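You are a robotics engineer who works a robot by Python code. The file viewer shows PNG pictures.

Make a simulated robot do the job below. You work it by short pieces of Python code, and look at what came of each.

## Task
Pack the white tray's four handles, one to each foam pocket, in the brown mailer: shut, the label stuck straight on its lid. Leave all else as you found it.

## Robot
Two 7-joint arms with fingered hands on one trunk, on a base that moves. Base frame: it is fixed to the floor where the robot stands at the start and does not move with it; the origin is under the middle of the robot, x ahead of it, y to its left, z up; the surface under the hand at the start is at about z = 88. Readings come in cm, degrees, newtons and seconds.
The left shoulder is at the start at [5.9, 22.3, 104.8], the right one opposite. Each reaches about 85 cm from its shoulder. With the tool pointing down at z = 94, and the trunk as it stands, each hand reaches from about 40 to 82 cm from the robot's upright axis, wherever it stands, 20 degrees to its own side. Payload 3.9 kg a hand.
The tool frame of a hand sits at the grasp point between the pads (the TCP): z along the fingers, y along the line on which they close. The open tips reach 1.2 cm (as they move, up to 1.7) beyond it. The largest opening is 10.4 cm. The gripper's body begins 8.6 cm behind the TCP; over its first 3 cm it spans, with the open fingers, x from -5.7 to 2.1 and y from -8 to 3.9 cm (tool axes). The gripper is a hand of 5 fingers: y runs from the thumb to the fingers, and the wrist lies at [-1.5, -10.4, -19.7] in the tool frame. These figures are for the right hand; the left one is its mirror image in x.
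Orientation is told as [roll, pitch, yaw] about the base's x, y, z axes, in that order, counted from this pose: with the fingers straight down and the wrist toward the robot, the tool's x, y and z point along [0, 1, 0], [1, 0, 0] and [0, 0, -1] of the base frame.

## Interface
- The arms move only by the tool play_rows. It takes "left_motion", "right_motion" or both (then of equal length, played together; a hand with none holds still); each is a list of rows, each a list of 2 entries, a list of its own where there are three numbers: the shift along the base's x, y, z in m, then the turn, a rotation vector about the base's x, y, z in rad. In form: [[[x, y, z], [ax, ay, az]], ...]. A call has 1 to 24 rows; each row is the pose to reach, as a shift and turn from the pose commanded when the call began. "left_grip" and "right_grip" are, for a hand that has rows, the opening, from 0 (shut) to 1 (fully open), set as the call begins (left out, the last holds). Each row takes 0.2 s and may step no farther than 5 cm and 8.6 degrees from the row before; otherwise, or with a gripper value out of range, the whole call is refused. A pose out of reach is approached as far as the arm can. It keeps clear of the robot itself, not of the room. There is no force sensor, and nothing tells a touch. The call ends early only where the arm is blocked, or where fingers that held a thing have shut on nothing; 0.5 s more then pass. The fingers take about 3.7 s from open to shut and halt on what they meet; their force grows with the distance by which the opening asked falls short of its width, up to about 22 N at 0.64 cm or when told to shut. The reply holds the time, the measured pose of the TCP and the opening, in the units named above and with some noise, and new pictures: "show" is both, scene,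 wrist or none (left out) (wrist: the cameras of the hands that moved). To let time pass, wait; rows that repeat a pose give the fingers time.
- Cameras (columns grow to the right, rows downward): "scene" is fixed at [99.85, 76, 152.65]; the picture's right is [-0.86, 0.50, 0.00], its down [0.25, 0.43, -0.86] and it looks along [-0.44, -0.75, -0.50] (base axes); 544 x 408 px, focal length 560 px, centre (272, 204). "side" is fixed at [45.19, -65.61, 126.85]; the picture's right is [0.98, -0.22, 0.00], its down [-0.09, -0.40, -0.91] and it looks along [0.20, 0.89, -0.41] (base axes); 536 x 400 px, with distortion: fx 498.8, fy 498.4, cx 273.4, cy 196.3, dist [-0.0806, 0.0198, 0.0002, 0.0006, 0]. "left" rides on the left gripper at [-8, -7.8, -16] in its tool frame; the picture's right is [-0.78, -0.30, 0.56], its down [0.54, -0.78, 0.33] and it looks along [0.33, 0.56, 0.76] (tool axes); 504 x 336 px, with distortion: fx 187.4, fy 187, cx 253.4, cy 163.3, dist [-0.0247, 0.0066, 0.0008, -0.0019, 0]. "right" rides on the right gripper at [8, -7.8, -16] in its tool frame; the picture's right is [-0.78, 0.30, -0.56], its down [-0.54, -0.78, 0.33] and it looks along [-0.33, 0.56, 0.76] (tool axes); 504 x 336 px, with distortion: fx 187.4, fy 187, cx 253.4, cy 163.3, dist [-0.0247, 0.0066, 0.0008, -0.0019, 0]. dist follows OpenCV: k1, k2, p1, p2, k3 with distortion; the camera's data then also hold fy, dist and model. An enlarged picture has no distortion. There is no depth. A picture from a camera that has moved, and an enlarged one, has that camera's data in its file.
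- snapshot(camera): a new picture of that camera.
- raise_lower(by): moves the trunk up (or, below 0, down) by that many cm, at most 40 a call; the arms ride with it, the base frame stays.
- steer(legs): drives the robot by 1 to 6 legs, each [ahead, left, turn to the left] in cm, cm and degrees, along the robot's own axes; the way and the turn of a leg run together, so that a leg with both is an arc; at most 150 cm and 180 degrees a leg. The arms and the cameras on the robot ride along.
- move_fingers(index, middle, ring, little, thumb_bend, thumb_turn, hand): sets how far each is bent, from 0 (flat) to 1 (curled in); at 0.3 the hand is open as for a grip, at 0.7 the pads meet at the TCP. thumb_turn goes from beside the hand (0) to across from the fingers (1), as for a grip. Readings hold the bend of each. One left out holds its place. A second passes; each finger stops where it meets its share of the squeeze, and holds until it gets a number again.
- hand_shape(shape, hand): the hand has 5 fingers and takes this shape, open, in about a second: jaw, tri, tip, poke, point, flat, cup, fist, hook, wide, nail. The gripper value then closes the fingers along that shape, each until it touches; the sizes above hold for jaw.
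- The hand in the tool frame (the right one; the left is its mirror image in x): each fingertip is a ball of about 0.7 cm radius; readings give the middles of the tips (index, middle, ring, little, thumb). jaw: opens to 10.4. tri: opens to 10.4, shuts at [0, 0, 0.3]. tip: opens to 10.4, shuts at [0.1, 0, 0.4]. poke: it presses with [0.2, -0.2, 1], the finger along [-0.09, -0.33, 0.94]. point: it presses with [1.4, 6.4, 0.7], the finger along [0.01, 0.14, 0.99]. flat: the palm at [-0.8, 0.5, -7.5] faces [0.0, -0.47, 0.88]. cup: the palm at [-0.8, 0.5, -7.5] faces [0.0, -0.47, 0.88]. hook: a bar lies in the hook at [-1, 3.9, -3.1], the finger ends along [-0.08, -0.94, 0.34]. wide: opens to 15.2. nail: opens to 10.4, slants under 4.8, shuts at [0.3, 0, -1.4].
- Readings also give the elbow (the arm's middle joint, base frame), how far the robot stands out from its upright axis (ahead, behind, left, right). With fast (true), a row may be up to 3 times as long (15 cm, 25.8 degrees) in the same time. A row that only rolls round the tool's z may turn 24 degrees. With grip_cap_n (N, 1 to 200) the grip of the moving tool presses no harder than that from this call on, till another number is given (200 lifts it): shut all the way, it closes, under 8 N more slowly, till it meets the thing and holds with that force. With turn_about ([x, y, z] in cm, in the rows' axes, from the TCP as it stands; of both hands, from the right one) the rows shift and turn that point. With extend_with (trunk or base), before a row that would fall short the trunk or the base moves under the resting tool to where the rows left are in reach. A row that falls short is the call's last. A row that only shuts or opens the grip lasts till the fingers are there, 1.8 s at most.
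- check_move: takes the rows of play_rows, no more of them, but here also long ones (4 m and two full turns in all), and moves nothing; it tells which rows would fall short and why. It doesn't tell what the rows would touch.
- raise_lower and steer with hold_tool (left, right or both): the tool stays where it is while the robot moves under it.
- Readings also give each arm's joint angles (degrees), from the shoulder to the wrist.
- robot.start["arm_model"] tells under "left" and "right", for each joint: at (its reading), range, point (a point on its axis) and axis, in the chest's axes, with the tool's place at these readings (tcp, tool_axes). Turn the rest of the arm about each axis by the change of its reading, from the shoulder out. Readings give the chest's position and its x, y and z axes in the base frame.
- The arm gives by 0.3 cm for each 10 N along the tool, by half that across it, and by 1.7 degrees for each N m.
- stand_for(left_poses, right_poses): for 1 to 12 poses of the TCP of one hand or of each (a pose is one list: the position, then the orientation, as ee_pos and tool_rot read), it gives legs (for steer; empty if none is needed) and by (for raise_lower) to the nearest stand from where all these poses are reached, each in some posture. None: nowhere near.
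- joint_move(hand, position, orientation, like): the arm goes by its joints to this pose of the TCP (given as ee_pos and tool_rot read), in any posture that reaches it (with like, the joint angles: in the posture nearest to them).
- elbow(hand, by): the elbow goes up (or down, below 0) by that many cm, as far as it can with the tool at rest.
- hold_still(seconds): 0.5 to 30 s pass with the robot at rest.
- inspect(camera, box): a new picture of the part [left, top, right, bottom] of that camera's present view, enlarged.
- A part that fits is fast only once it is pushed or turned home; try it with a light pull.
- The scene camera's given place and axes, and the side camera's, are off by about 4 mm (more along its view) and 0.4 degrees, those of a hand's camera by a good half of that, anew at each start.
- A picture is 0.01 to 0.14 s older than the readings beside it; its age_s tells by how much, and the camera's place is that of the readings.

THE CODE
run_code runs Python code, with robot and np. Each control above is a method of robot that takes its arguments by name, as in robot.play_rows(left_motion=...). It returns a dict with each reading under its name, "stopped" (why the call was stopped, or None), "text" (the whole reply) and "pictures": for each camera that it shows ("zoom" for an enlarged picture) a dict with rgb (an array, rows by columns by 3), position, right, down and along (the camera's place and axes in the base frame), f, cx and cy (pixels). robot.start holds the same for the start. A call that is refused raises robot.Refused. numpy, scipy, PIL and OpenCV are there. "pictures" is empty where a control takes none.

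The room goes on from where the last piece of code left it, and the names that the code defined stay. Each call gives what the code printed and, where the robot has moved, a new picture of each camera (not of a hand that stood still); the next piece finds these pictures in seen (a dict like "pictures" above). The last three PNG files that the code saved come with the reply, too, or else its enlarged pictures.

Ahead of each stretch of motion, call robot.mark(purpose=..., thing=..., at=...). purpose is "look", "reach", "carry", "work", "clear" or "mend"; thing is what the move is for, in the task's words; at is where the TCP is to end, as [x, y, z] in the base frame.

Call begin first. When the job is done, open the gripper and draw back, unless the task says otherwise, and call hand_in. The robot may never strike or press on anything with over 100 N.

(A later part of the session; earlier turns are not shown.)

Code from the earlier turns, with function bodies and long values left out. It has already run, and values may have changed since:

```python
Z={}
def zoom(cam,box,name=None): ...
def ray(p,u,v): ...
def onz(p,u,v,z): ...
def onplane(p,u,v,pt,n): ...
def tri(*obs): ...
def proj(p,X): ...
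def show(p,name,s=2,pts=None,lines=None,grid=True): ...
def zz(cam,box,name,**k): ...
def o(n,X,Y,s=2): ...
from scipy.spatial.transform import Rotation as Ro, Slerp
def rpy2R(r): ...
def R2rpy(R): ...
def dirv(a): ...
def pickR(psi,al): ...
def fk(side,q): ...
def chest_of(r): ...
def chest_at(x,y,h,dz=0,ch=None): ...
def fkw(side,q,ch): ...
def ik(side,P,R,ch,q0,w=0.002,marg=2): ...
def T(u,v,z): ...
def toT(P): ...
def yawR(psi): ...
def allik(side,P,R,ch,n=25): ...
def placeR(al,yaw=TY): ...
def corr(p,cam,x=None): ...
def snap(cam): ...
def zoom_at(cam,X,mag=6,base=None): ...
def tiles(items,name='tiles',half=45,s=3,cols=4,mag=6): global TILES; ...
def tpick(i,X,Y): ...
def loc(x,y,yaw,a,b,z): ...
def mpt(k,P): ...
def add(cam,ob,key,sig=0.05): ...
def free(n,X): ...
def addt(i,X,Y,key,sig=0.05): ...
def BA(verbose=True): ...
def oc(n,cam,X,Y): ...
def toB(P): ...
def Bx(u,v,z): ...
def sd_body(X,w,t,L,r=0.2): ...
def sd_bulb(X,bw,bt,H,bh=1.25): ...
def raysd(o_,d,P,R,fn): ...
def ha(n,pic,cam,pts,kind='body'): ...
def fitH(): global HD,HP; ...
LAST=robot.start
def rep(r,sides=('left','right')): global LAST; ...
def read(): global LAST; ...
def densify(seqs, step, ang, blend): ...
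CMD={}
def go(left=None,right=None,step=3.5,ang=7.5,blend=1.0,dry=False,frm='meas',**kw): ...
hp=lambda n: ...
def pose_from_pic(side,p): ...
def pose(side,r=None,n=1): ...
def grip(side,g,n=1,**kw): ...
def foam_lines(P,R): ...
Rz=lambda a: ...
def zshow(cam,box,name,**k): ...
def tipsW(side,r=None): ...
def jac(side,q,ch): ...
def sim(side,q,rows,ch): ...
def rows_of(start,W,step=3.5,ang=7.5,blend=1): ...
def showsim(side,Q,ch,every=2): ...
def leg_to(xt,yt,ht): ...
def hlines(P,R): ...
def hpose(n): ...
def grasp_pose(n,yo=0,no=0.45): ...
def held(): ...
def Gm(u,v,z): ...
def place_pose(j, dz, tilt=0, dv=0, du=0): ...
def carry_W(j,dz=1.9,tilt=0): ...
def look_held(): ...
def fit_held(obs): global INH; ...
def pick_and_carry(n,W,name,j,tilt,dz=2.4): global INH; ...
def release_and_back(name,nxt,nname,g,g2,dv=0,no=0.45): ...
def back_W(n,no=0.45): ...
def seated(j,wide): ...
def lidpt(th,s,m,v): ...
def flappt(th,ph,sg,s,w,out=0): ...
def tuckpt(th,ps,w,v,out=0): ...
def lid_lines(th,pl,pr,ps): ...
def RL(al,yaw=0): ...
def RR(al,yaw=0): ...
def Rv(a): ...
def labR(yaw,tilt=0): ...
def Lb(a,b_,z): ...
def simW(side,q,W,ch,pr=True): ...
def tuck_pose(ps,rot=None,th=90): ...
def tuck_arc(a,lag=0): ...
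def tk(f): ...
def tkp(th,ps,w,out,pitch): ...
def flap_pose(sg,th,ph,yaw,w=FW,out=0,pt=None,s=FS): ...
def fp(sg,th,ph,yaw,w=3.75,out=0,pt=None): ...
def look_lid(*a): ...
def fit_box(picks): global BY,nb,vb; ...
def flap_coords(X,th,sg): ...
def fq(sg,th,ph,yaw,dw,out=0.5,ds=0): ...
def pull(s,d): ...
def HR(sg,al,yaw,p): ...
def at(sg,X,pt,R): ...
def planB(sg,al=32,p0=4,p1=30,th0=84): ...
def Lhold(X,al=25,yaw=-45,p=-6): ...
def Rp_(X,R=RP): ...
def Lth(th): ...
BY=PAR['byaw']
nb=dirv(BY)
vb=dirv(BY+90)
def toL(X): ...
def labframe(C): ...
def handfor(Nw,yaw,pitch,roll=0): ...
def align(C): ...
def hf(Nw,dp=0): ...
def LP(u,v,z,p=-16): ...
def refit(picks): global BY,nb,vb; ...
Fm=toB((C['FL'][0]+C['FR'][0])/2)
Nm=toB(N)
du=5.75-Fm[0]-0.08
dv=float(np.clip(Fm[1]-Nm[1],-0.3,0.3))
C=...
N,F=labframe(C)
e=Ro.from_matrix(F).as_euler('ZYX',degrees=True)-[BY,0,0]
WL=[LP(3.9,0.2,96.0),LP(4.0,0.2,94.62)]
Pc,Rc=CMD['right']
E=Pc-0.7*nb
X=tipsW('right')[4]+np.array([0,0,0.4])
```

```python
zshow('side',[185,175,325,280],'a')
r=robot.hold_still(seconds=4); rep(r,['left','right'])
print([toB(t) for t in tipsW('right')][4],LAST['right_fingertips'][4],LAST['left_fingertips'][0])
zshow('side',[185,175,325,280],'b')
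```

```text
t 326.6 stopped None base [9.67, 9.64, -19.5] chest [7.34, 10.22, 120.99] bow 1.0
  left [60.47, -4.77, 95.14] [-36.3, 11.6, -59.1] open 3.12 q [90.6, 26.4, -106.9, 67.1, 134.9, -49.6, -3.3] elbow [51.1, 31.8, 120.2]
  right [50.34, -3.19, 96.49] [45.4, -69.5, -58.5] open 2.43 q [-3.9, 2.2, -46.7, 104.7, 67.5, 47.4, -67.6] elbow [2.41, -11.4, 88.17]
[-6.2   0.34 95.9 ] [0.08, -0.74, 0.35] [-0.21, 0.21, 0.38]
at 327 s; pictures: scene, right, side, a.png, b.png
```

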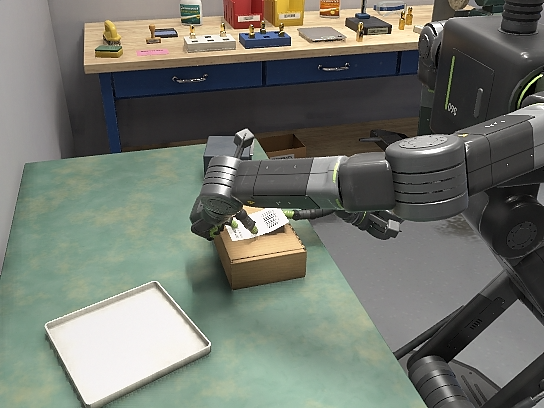

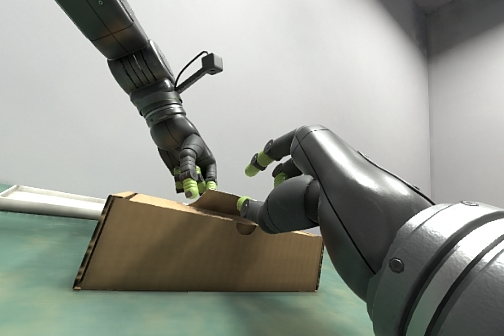

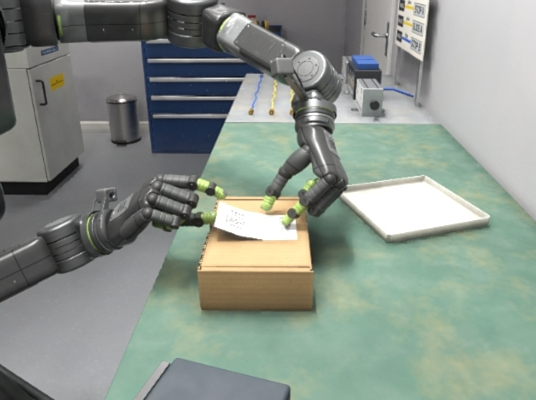

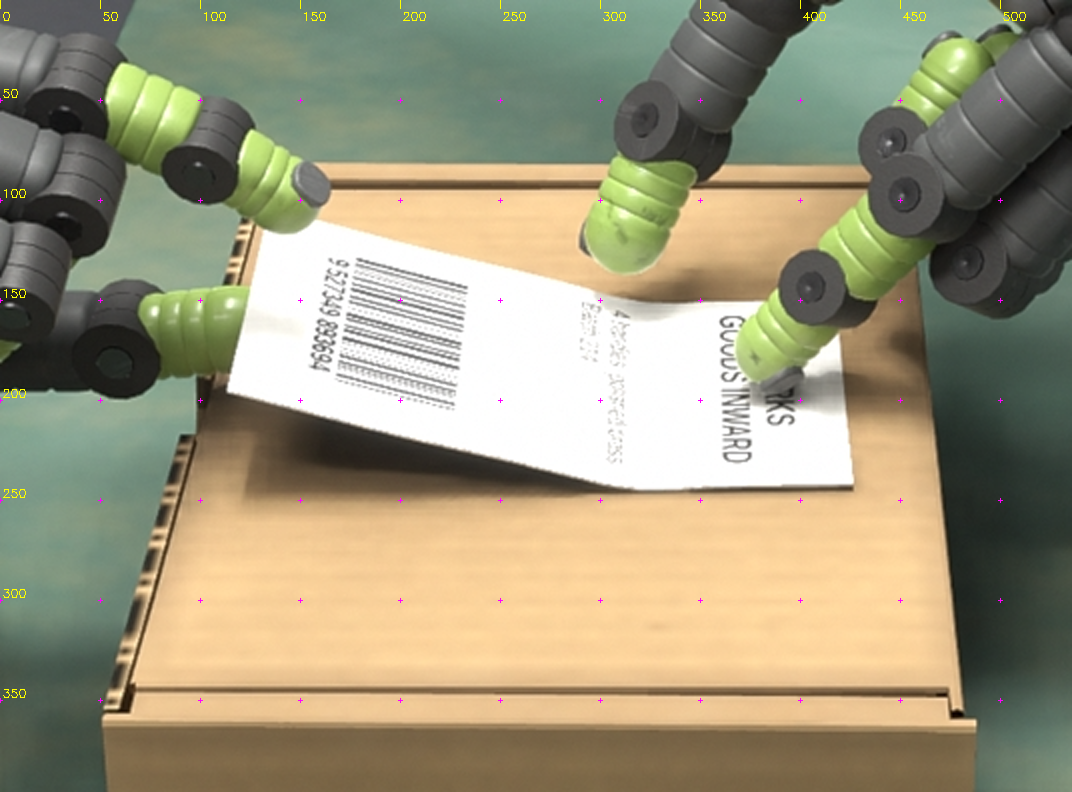

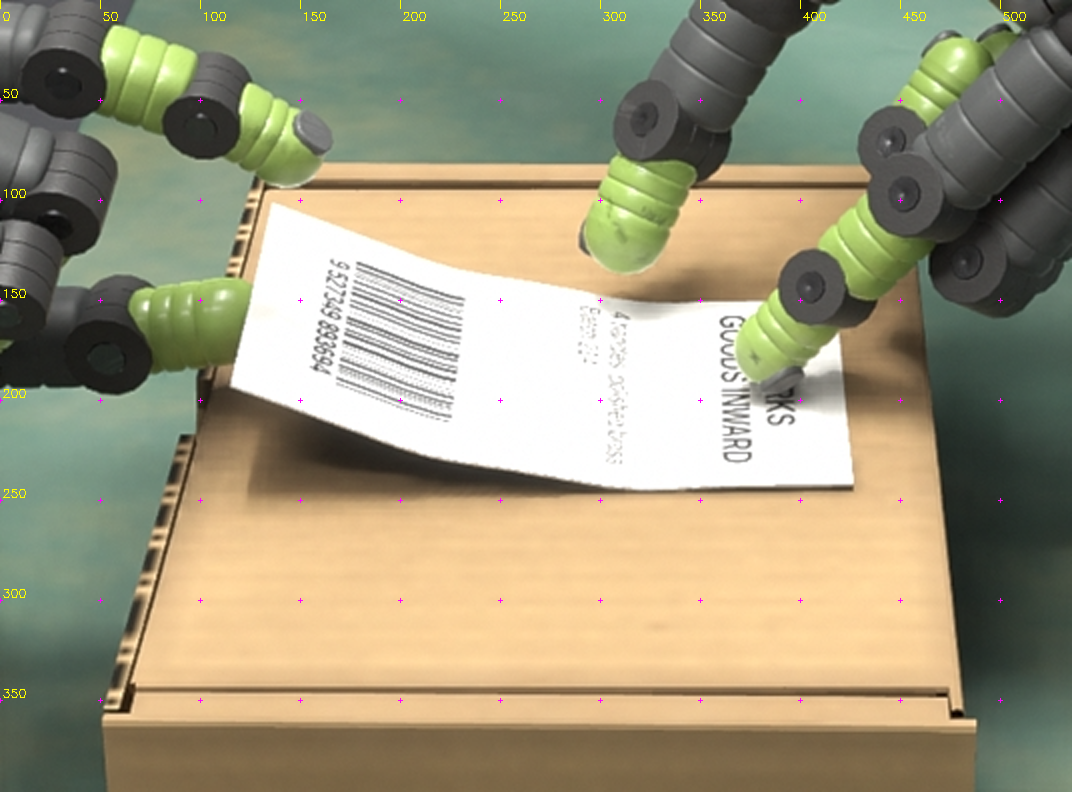

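```python
print('FR',toB(onz(*oc('b','side',853,489),94.08)),'lid front',toB(onz(*oc('b','side',135,686),93.97)),toB(onz(*oc('b','side',268,191),93.97)))
Pc,Rc=CMD['left']; E=Pc+1.2*nb
robot.mark(purpose="mend", thing="label", at=[float(x) for x in E])
r=go(left=[(E,Rc)],frm='cmd',step=0.2)
print([toB(t) for t in tipsW('left')][0],LAST['left_fingertips'][0])
zshow('side',[185,175,325,280],'a')
zshow('left',[220,140,400,300],'b')
zshow('scene',[210,185,310,260],'c')
```

```text
FR [ 5.29 -3.4  94.08] lid front [-6.66 -9.88 93.97] [-6.68  9.49 93.97]
t 328.5 stopped None base [9.67, 9.64, -19.5] chest [7.19, 10.05, 120.89] bow 1.0
  left [61.72, -5.01, 95.03] [-36.3, 11.7, -59.1] open 3.06 q [89.7, 24.8, -105.7, 62.8, 135.3, -51.9, -5.0] elbow [51.16, 31.13, 119.51]
  rows 8 err [-0.04  0.01  0.06] [0.31 0.03 0.26]
[ 4.92  0.5  94.92] [-0.18, 0.1, 0.33]
at 328 s; pictures: scene, left, side, a.png, b.png, c.png
```

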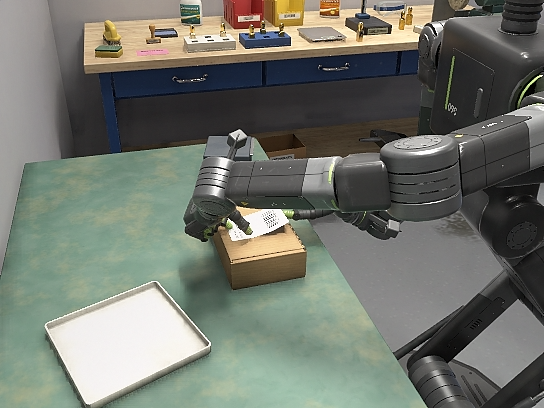

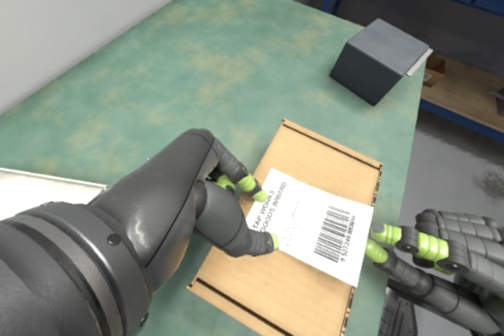

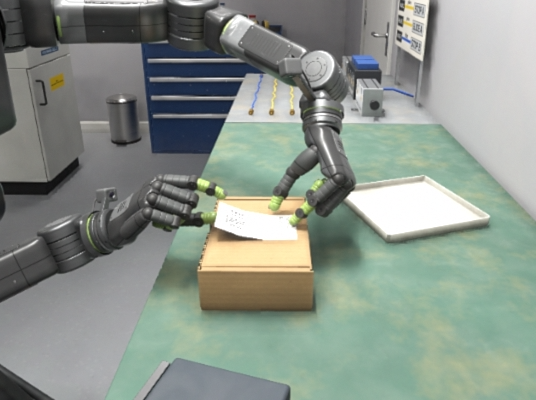

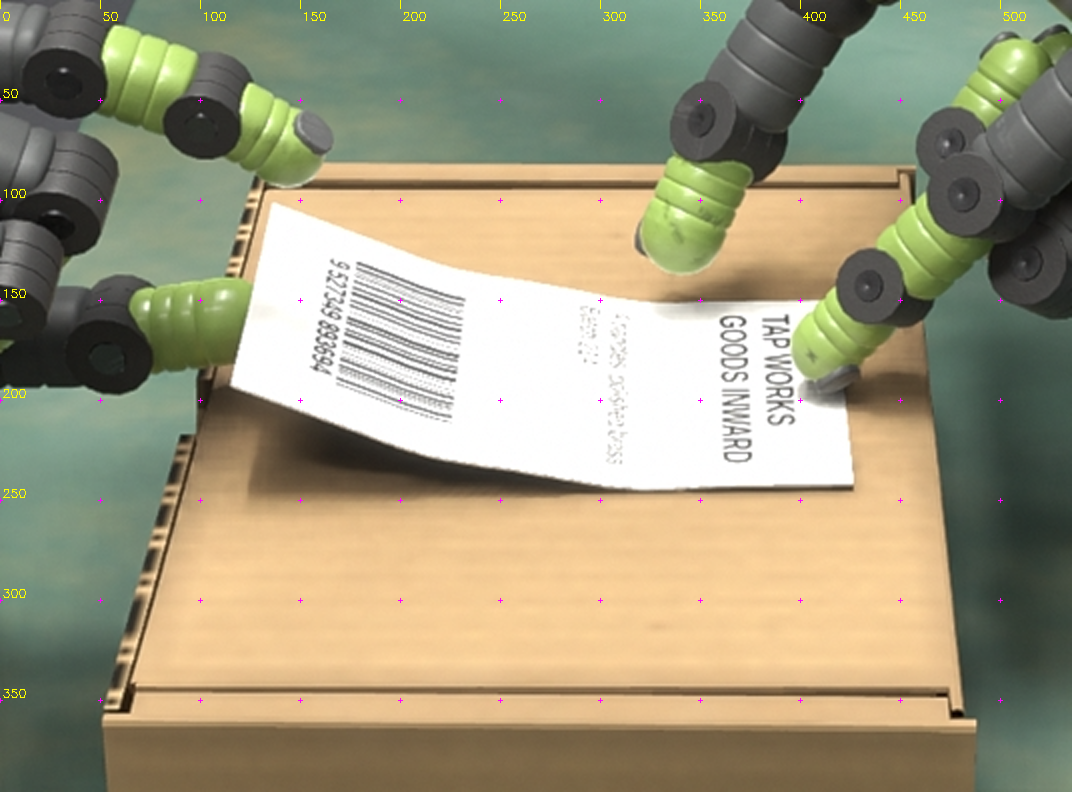

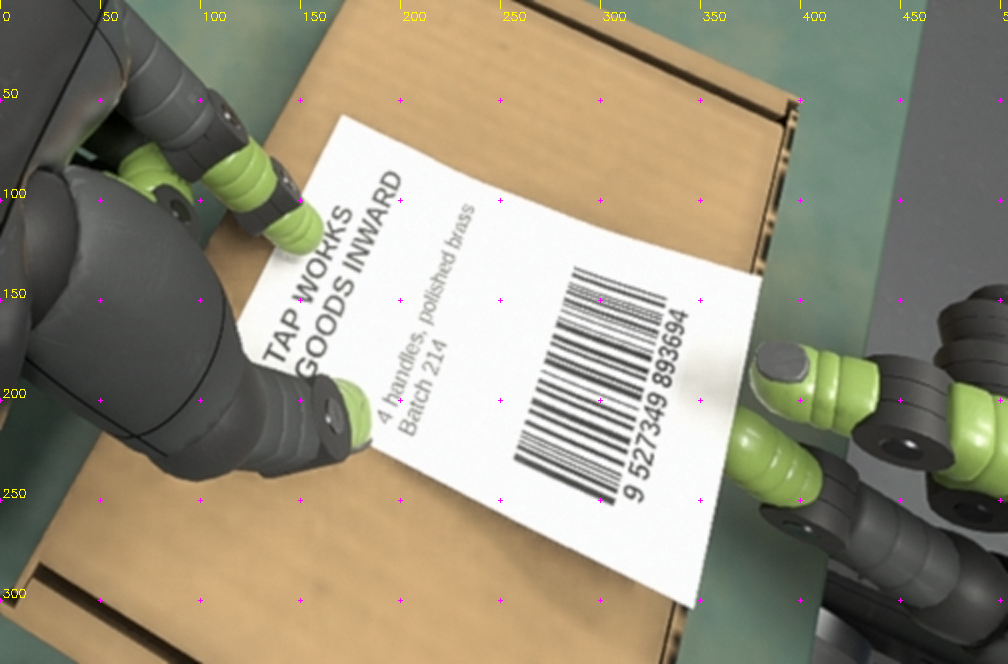

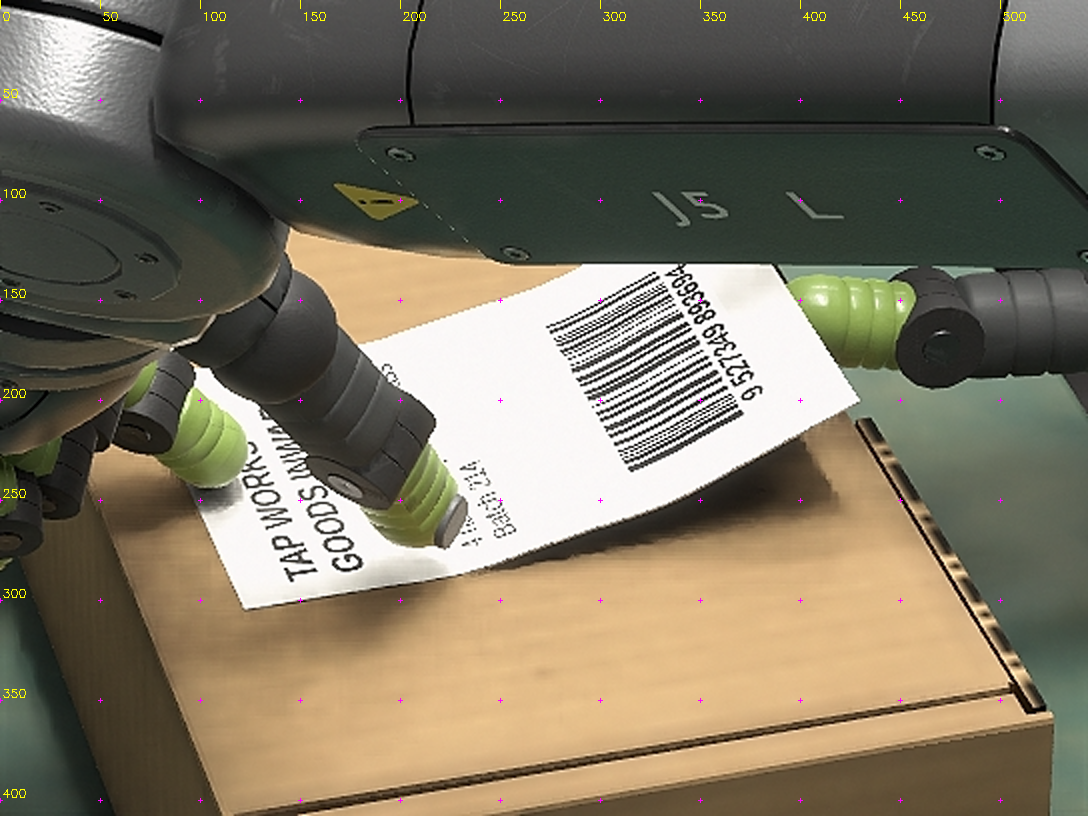

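```python
Pc,Rc=CMD['right']; E=Pc-0.4*nb
robot.mark(purpose="clear", thing="label", at=[float(x) for x in Pc-8*nb])
r=go(right=[(E,Rc)],frm='cmd',step=0.2)
print([toB(t) for t in tipsW('right')][4])
zshow('side',[185,175,325,280],'a')
```

```text
t 329.7 stopped None base [9.67, 9.64, -19.5] chest [7.18, 10.06, 120.89] bow 1.0
  right [49.86, -3.13, 96.47] [45.4, -69.5, -58.5] open 2.43 q [-4.4, 2.4, -46.9, 105.1, 67.2, 47.5, -67.6] elbow [2.41, -11.61, 88.12]
  rows 4 err [ 0.01 -0.21  0.1 ] [-0.21 -0.15 -0.03]
[-6.47  0.28 95.89]
at 330 s; pictures: scene, right, side, a.png
```

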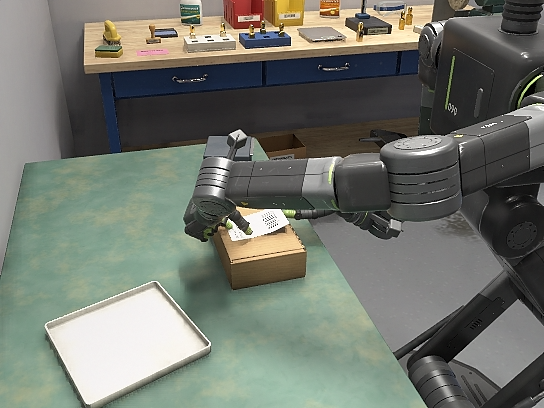

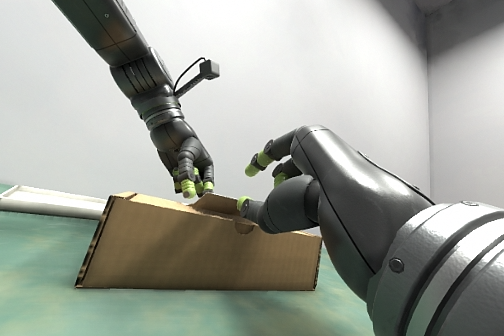

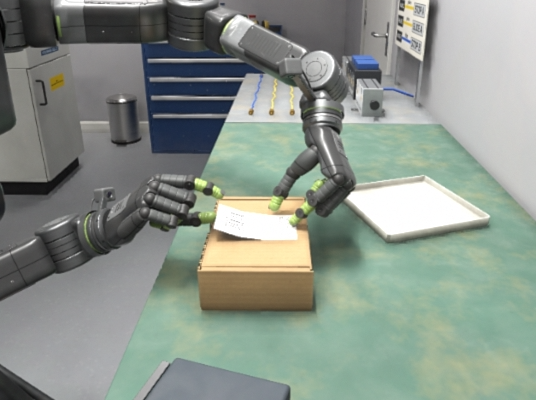

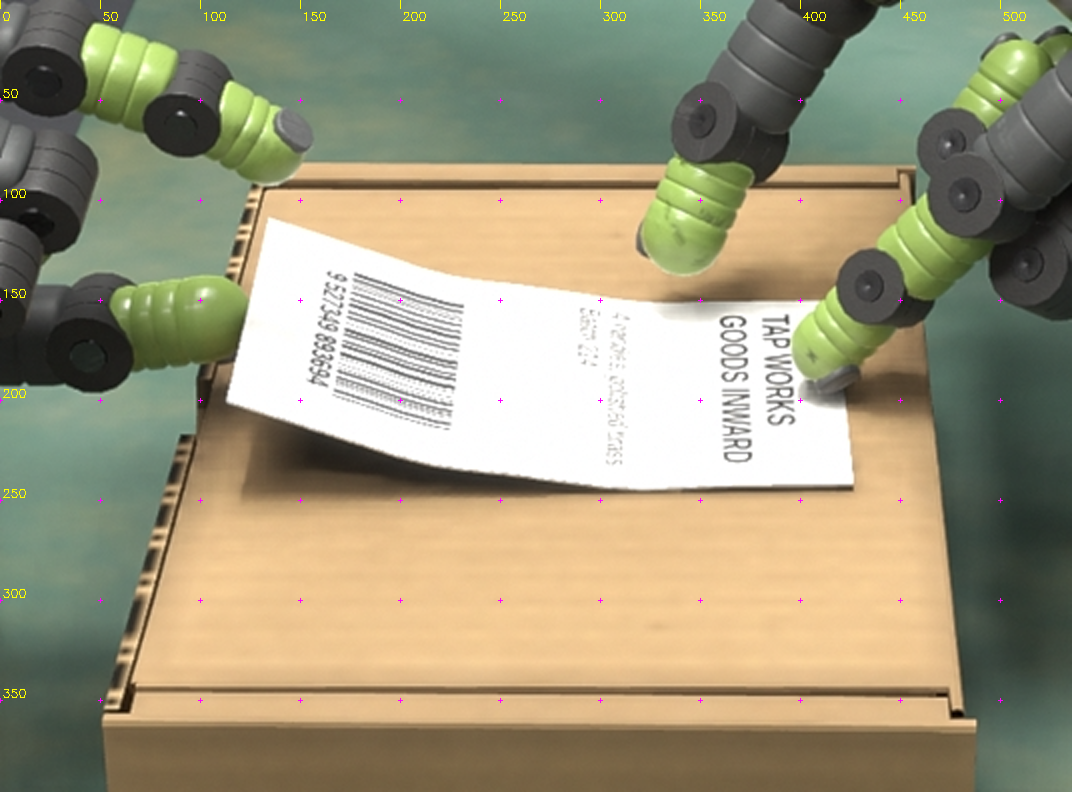

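```python
Pc,Rc=CMD['right']; E=Pc-7.5*nb-3*vb+np.array([0,0,1.5])
robot.mark(purpose="clear", thing="label", at=[float(x) for x in E])
r=go(right=[(Pc-2*nb,Rc),(E,Rc)],frm='cmd',step=1.0)
zshow('side',[185,175,325,280],'a')
zshow('left',[220,140,400,300],'b')
zshow('scene',[210,195,310,270],'c')
```

```text
t 332.7 stopped None base [9.67, 9.64, -19.5] chest [7.16, 10.03, 120.84] bow 1.0
  right [41.81, -4.4, 98.02] [45.6, -69.4, -58.5] open 2.43 q [-11.1, 13.8, -53.5, 118.8, 69.2, 54.5, -72.1] elbow [-3.76, -16.16, 89.06]
  rows 10 err [-0.01 -0.26  0.03] [ 0.02 -0.14 -0.04]
at 333 s; pictures: scene, right, side, a.png, b.png, c.png
```

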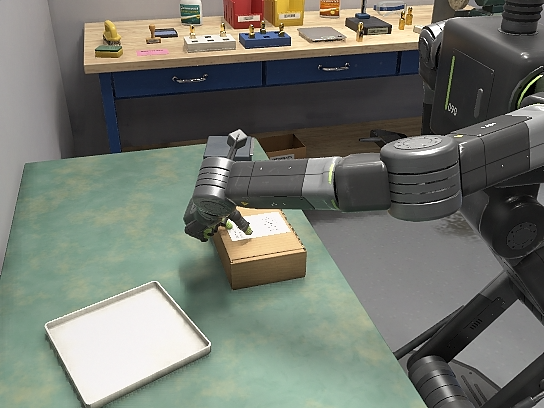

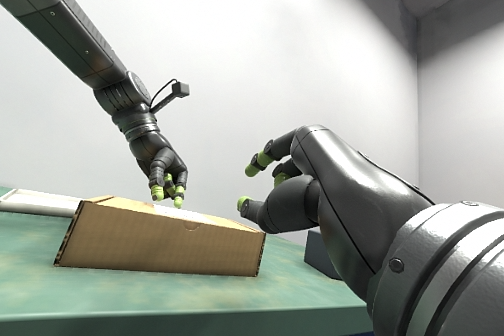

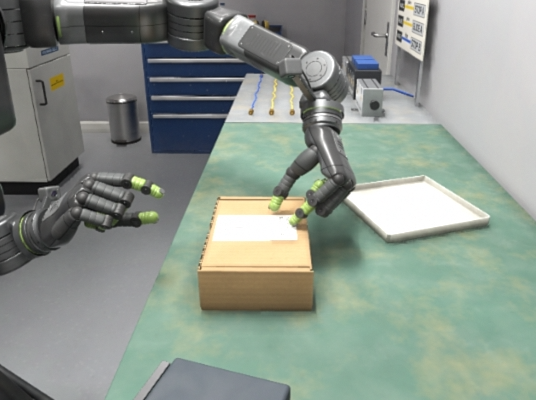

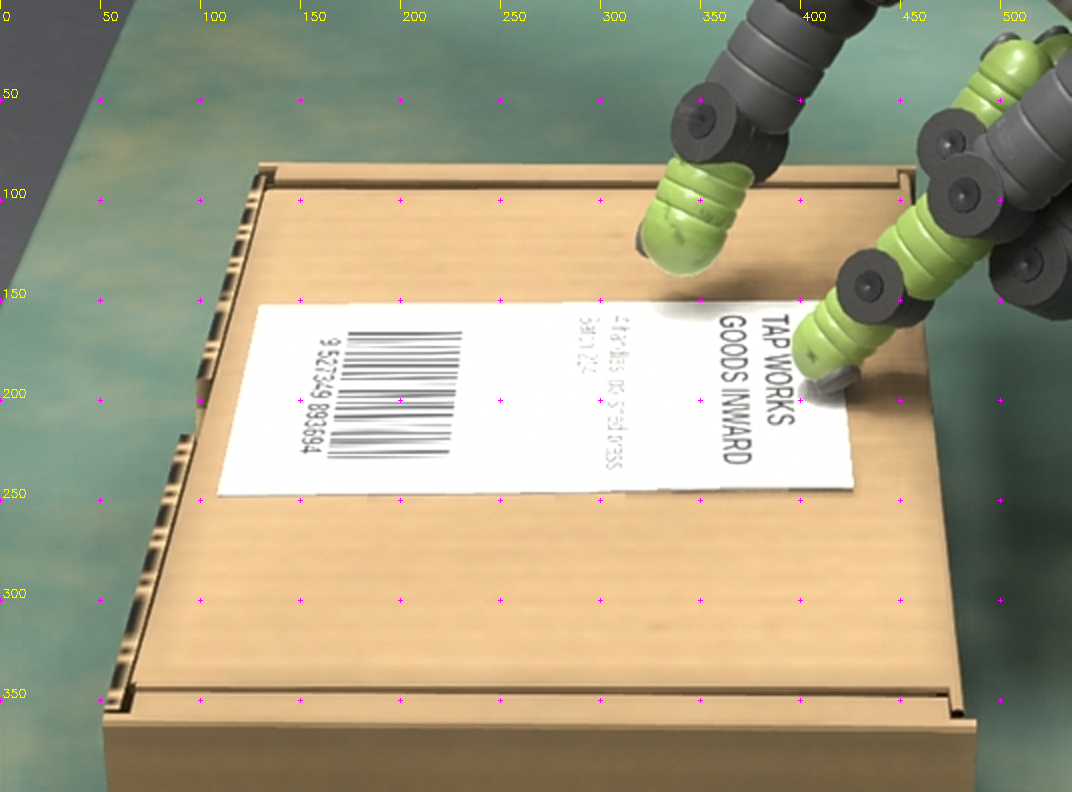

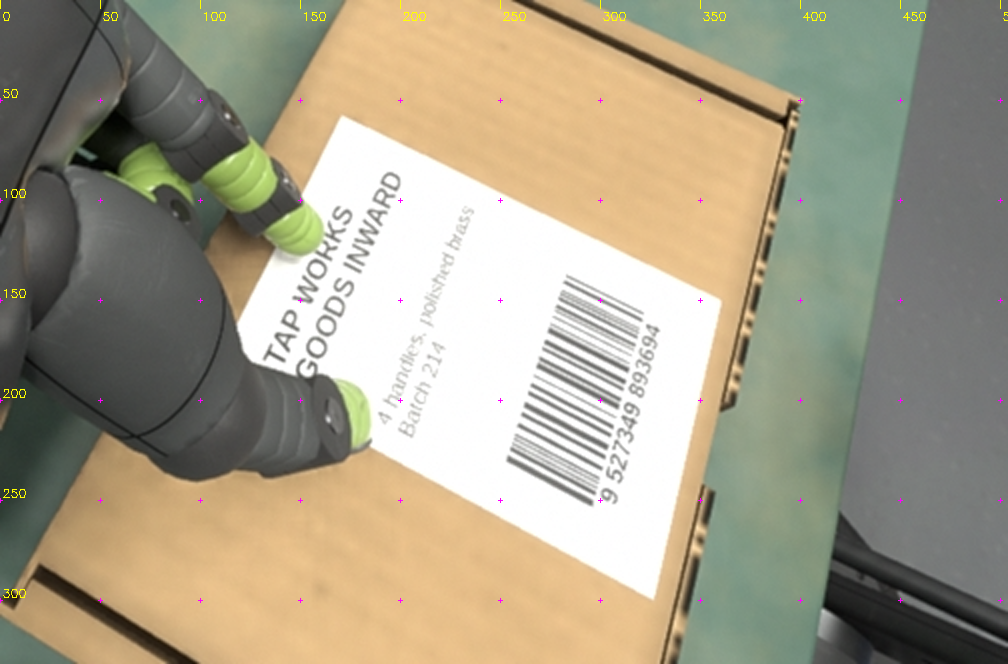

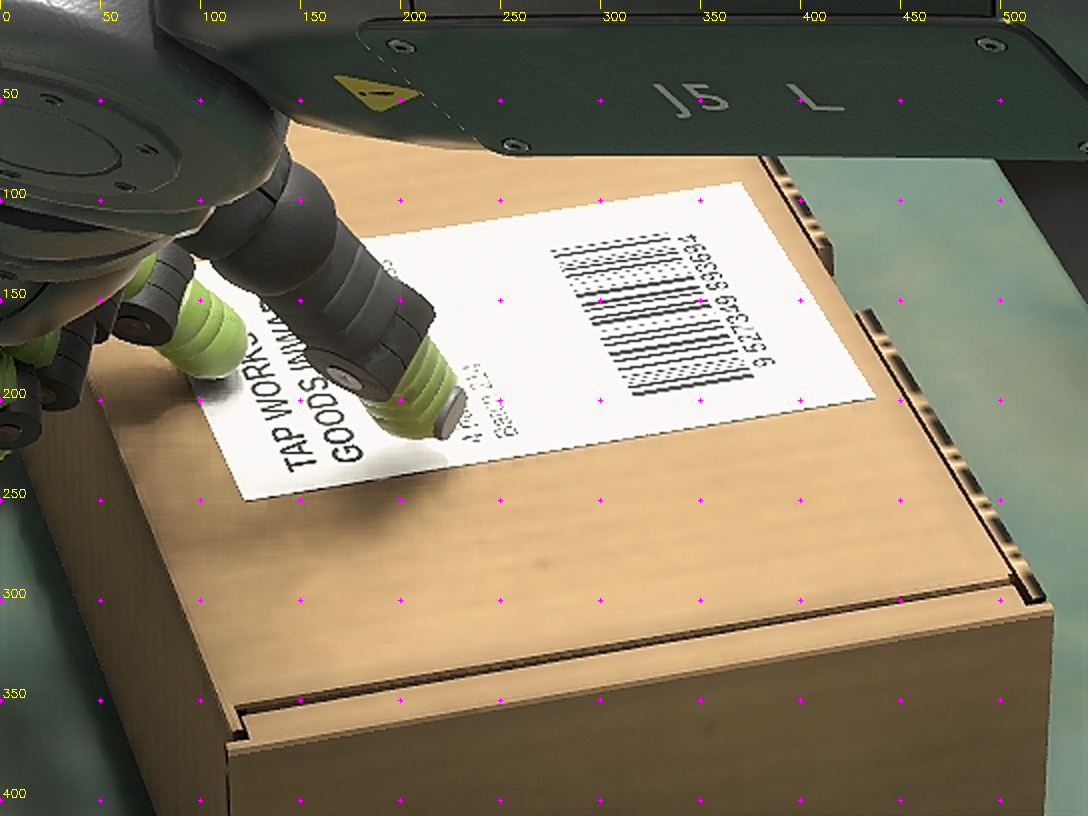

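```python
cs=dict(NL=toB(tri(oc('a','side',260,305),oc('c','scene',875,398),oc('b','left',654,600))[0]),NR=toB(tri(oc('a','side',218,495),oc('c','scene',741,182),oc('b','left',721,300))[0]),
FR=toB(tri(oc('a','side',853,488),oc('b','left',342,116))[0]),FL=toB(onz(*oc('c','scene',245,501),94.07)))
print(cs)
a=cs['FL']+cs['FR']-cs['NL']-cs['NR']; b=cs['FL']+cs['NL']-cs['FR']-cs['NR']
sk=np.degrees(np.arctan2(a[1],a[0])); print('skew',sk,np.degrees(np.arctan2(-b[0],b[1])))
assert abs(sk)<2
WL=[LP(3.6,0.45,94.55),LP(0.5,0.4,94.55)]
robot.mark(purpose="work", thing="label", at=[float(x) for x in LP(-5.2,0.3,94.55)[0]])
r=go(left=WL,frm='cmd',step=0.4)
print([toB(t) for t in tipsW('left')][0],LAST['left_fingertips'][0])
zshow('side',[185,175,325,280],'a')
zshow('scene',[210,195,310,270],'c')
```

```text
{'NL': array([-6.23,  4.11, 94.  ]), 'NR': array([-6.11, -3.54, 94.  ]), 'FR': array([ 5.31, -3.39, 94.1 ]), 'FL': array([ 5.17,  4.23, 94.07])}
skew 0.692593566604333 0.9451551106708398
t 335.7 stopped None base [9.67, 9.64, -19.5] chest [7.31, 10.11, 120.79] bow 1.1
  left [57.33, -3.76, 95.14] [-36.2, 11.3, -59.0] open 3.22 q [93.0, 30.9, -109.5, 78.6, 132.2, -43.9, 2.1] elbow [50.68, 34.91, 121.2]
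  rows 13 err [0.08 0.08 0.25] [ 0.09 -0.1   0.45]
[ 0.35  0.63 94.94] [-0.21, 0.25, 0.45]
at 336 s; pictures: scene, left, side, a.png, c.png
```

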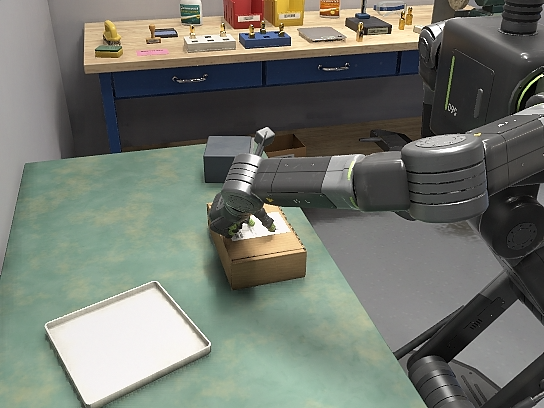

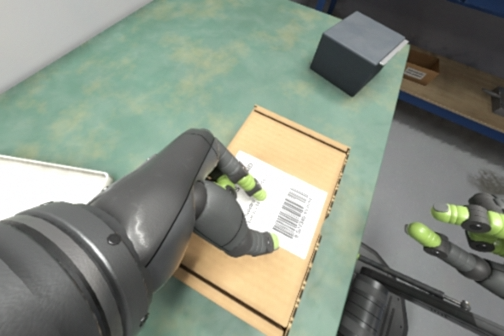

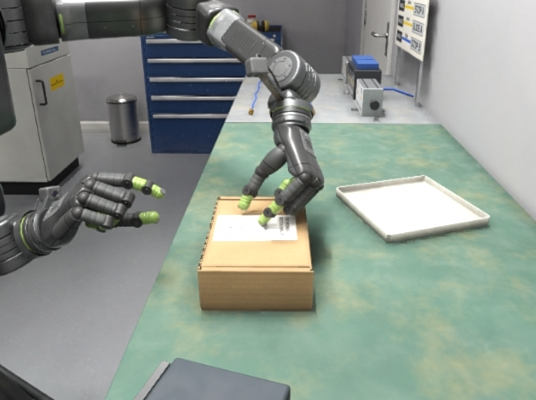

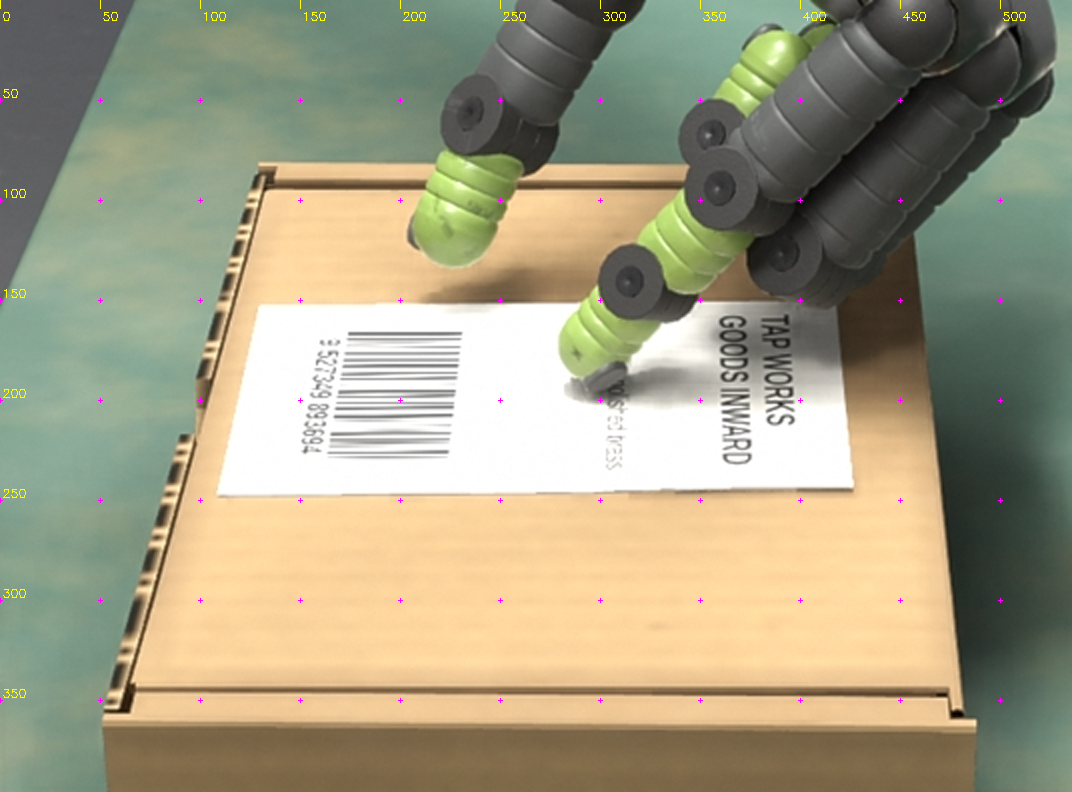

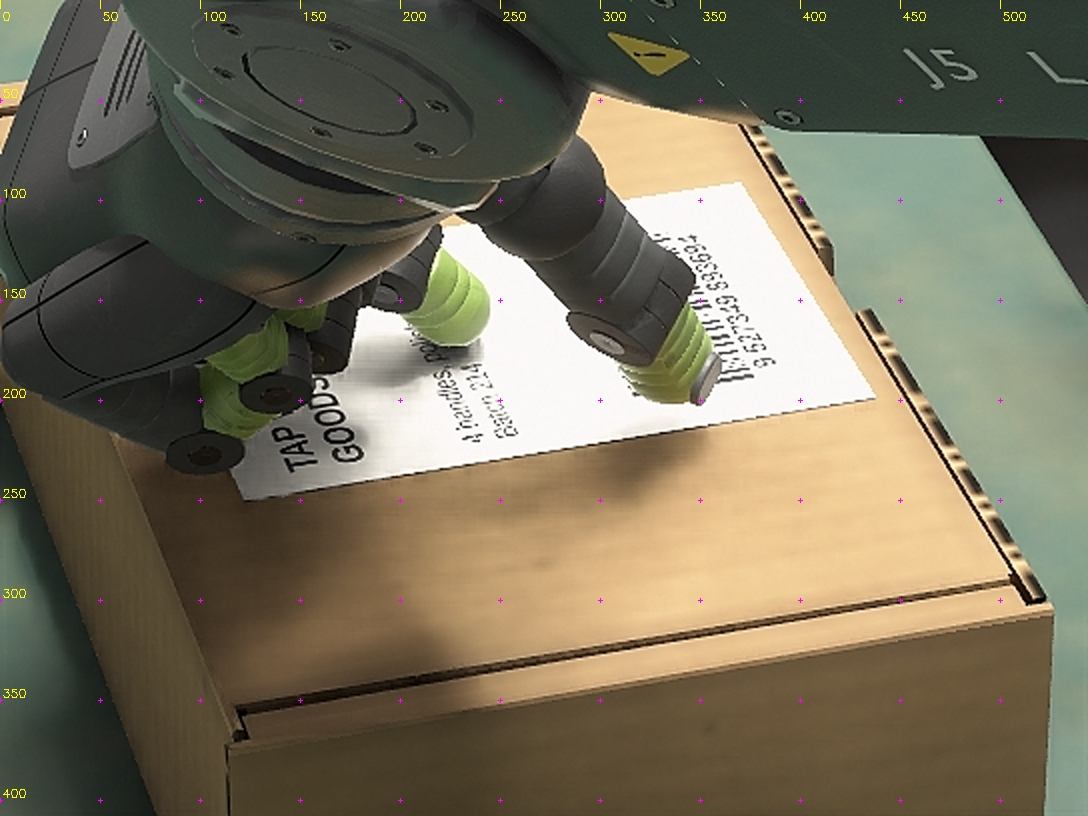

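```python
z=94.45
WL=[LP(-1,0.4,z),LP(-5.1,0.3,z),LP(-5.1,-2.2,z),LP(4.2,-2.1,z)]
robot.mark(purpose="work", thing="label", at=[float(x) for x in WL[-1][0]])
r=go(left=WL,frm='cmd',step=0.45,blend=0.6)
print([toB(t) for t in tipsW('left')][0],LAST['left_fingertips'][0])
zshow('side',[185,175,325,280],'a')
zshow('scene',[210,195,310,270],'c')
```

```text
t 345.2 stopped None base [9.67, 9.64, -19.5] chest [7.26, 10.21, 120.98] bow 1.0
  left [60.06, -7.04, 95.01] [-36.3, 11.7, -59.1] open 2.82 q [89.2, 23.2, -105.3, 64.5, 133.2, -49.7, -1.8] elbow [51.0, 30.27, 119.43]
  rows 40 err [-0.12  0.11  0.08] [0.28 0.07 0.26]
[ 3.65 -1.59 94.82] [-0.21, -0.11, 0.34]
at 345 s; pictures: scene, left, side, a.png, c.png
```

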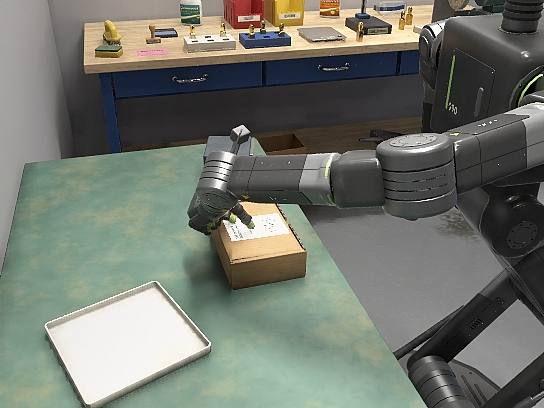

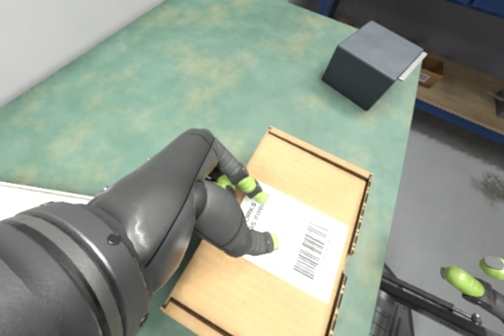

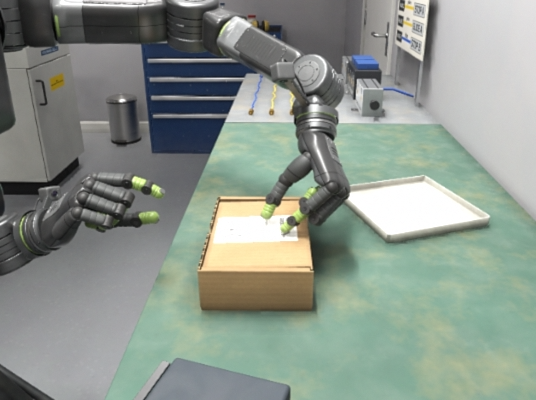

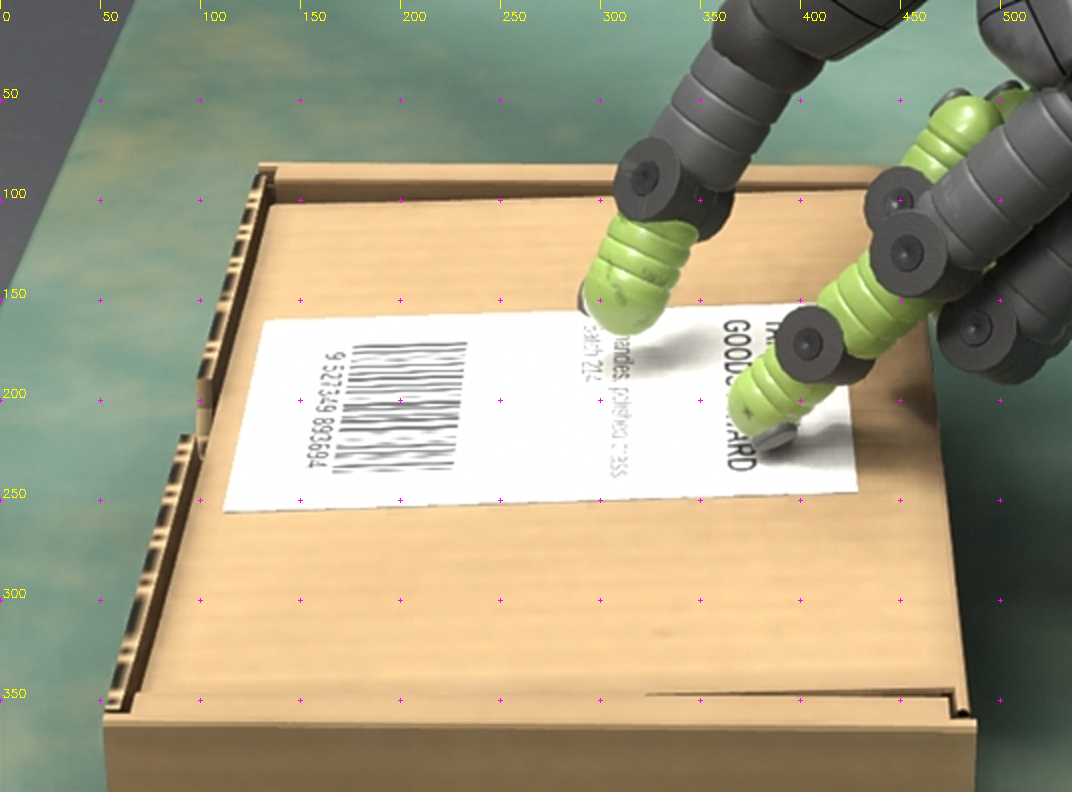

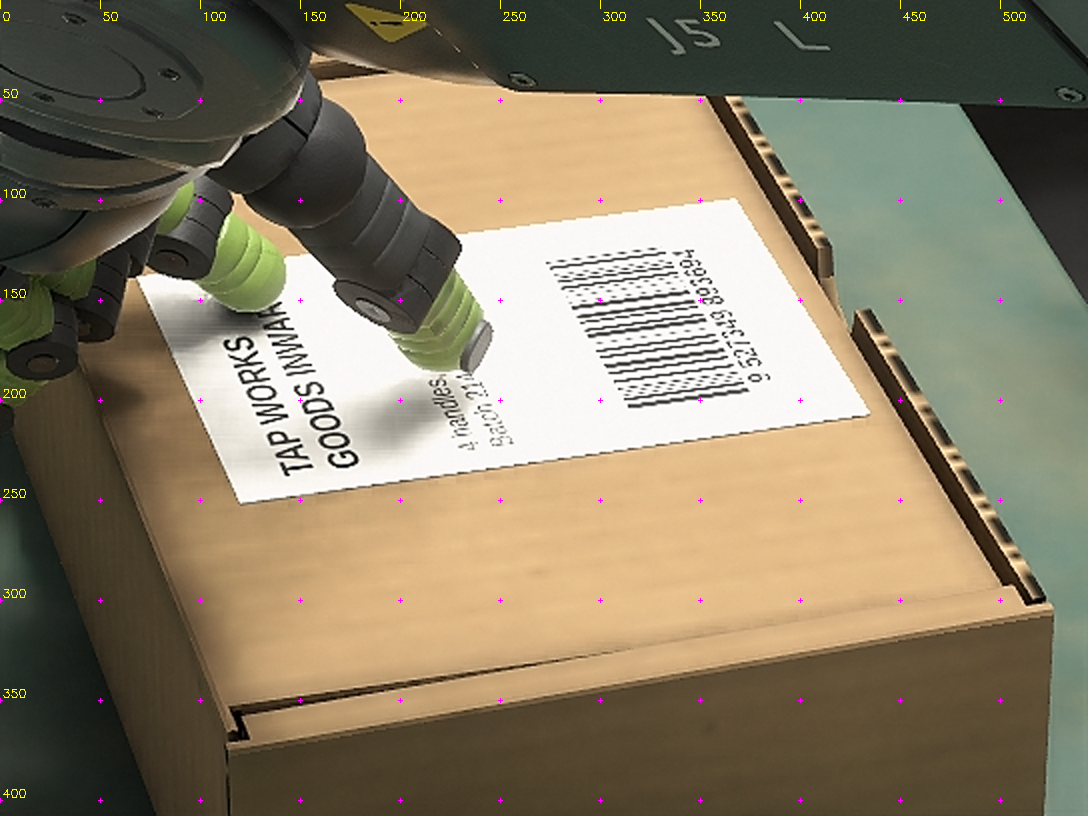

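```python
WL=[LP(3.7,-1.8,95.6),LP(3.9,0.5,96.5),LP(4.1,3.0,96.0)]
robot.mark(purpose="reach", thing="label", at=[float(x) for x in WL[-1][0]])
r=go(left=WL,frm='cmd',step=0.8,blend=0.5)
print([toB(t) for t in tipsW('left')][0],LAST['left_fingertips'][0])
zshow('side',[185,175,325,280],'a')
zshow('right',[40,170,280,300],'b')
zshow('scene',[210,195,310,270],'c')
```

```text
t 348.1 stopped None base [9.67, 9.64, -19.5] chest [7.29, 10.09, 121.05] bow 1.0
  left [61.26, -2.15, 96.35] [-36.2, 11.7, -59.0] open 3.36 q [91.0, 30.3, -105.1, 68.7, 133.7, -52.3, -3.8] elbow [50.93, 34.17, 120.33]
  rows 9 err [-0.   -0.05 -0.03] [0.34 0.16 0.26]
[ 4.02  2.98 96.12] [-0.22, 0.41, 0.4]
at 348 s; pictures: scene, left, side, a.png, b.png, c.png
```

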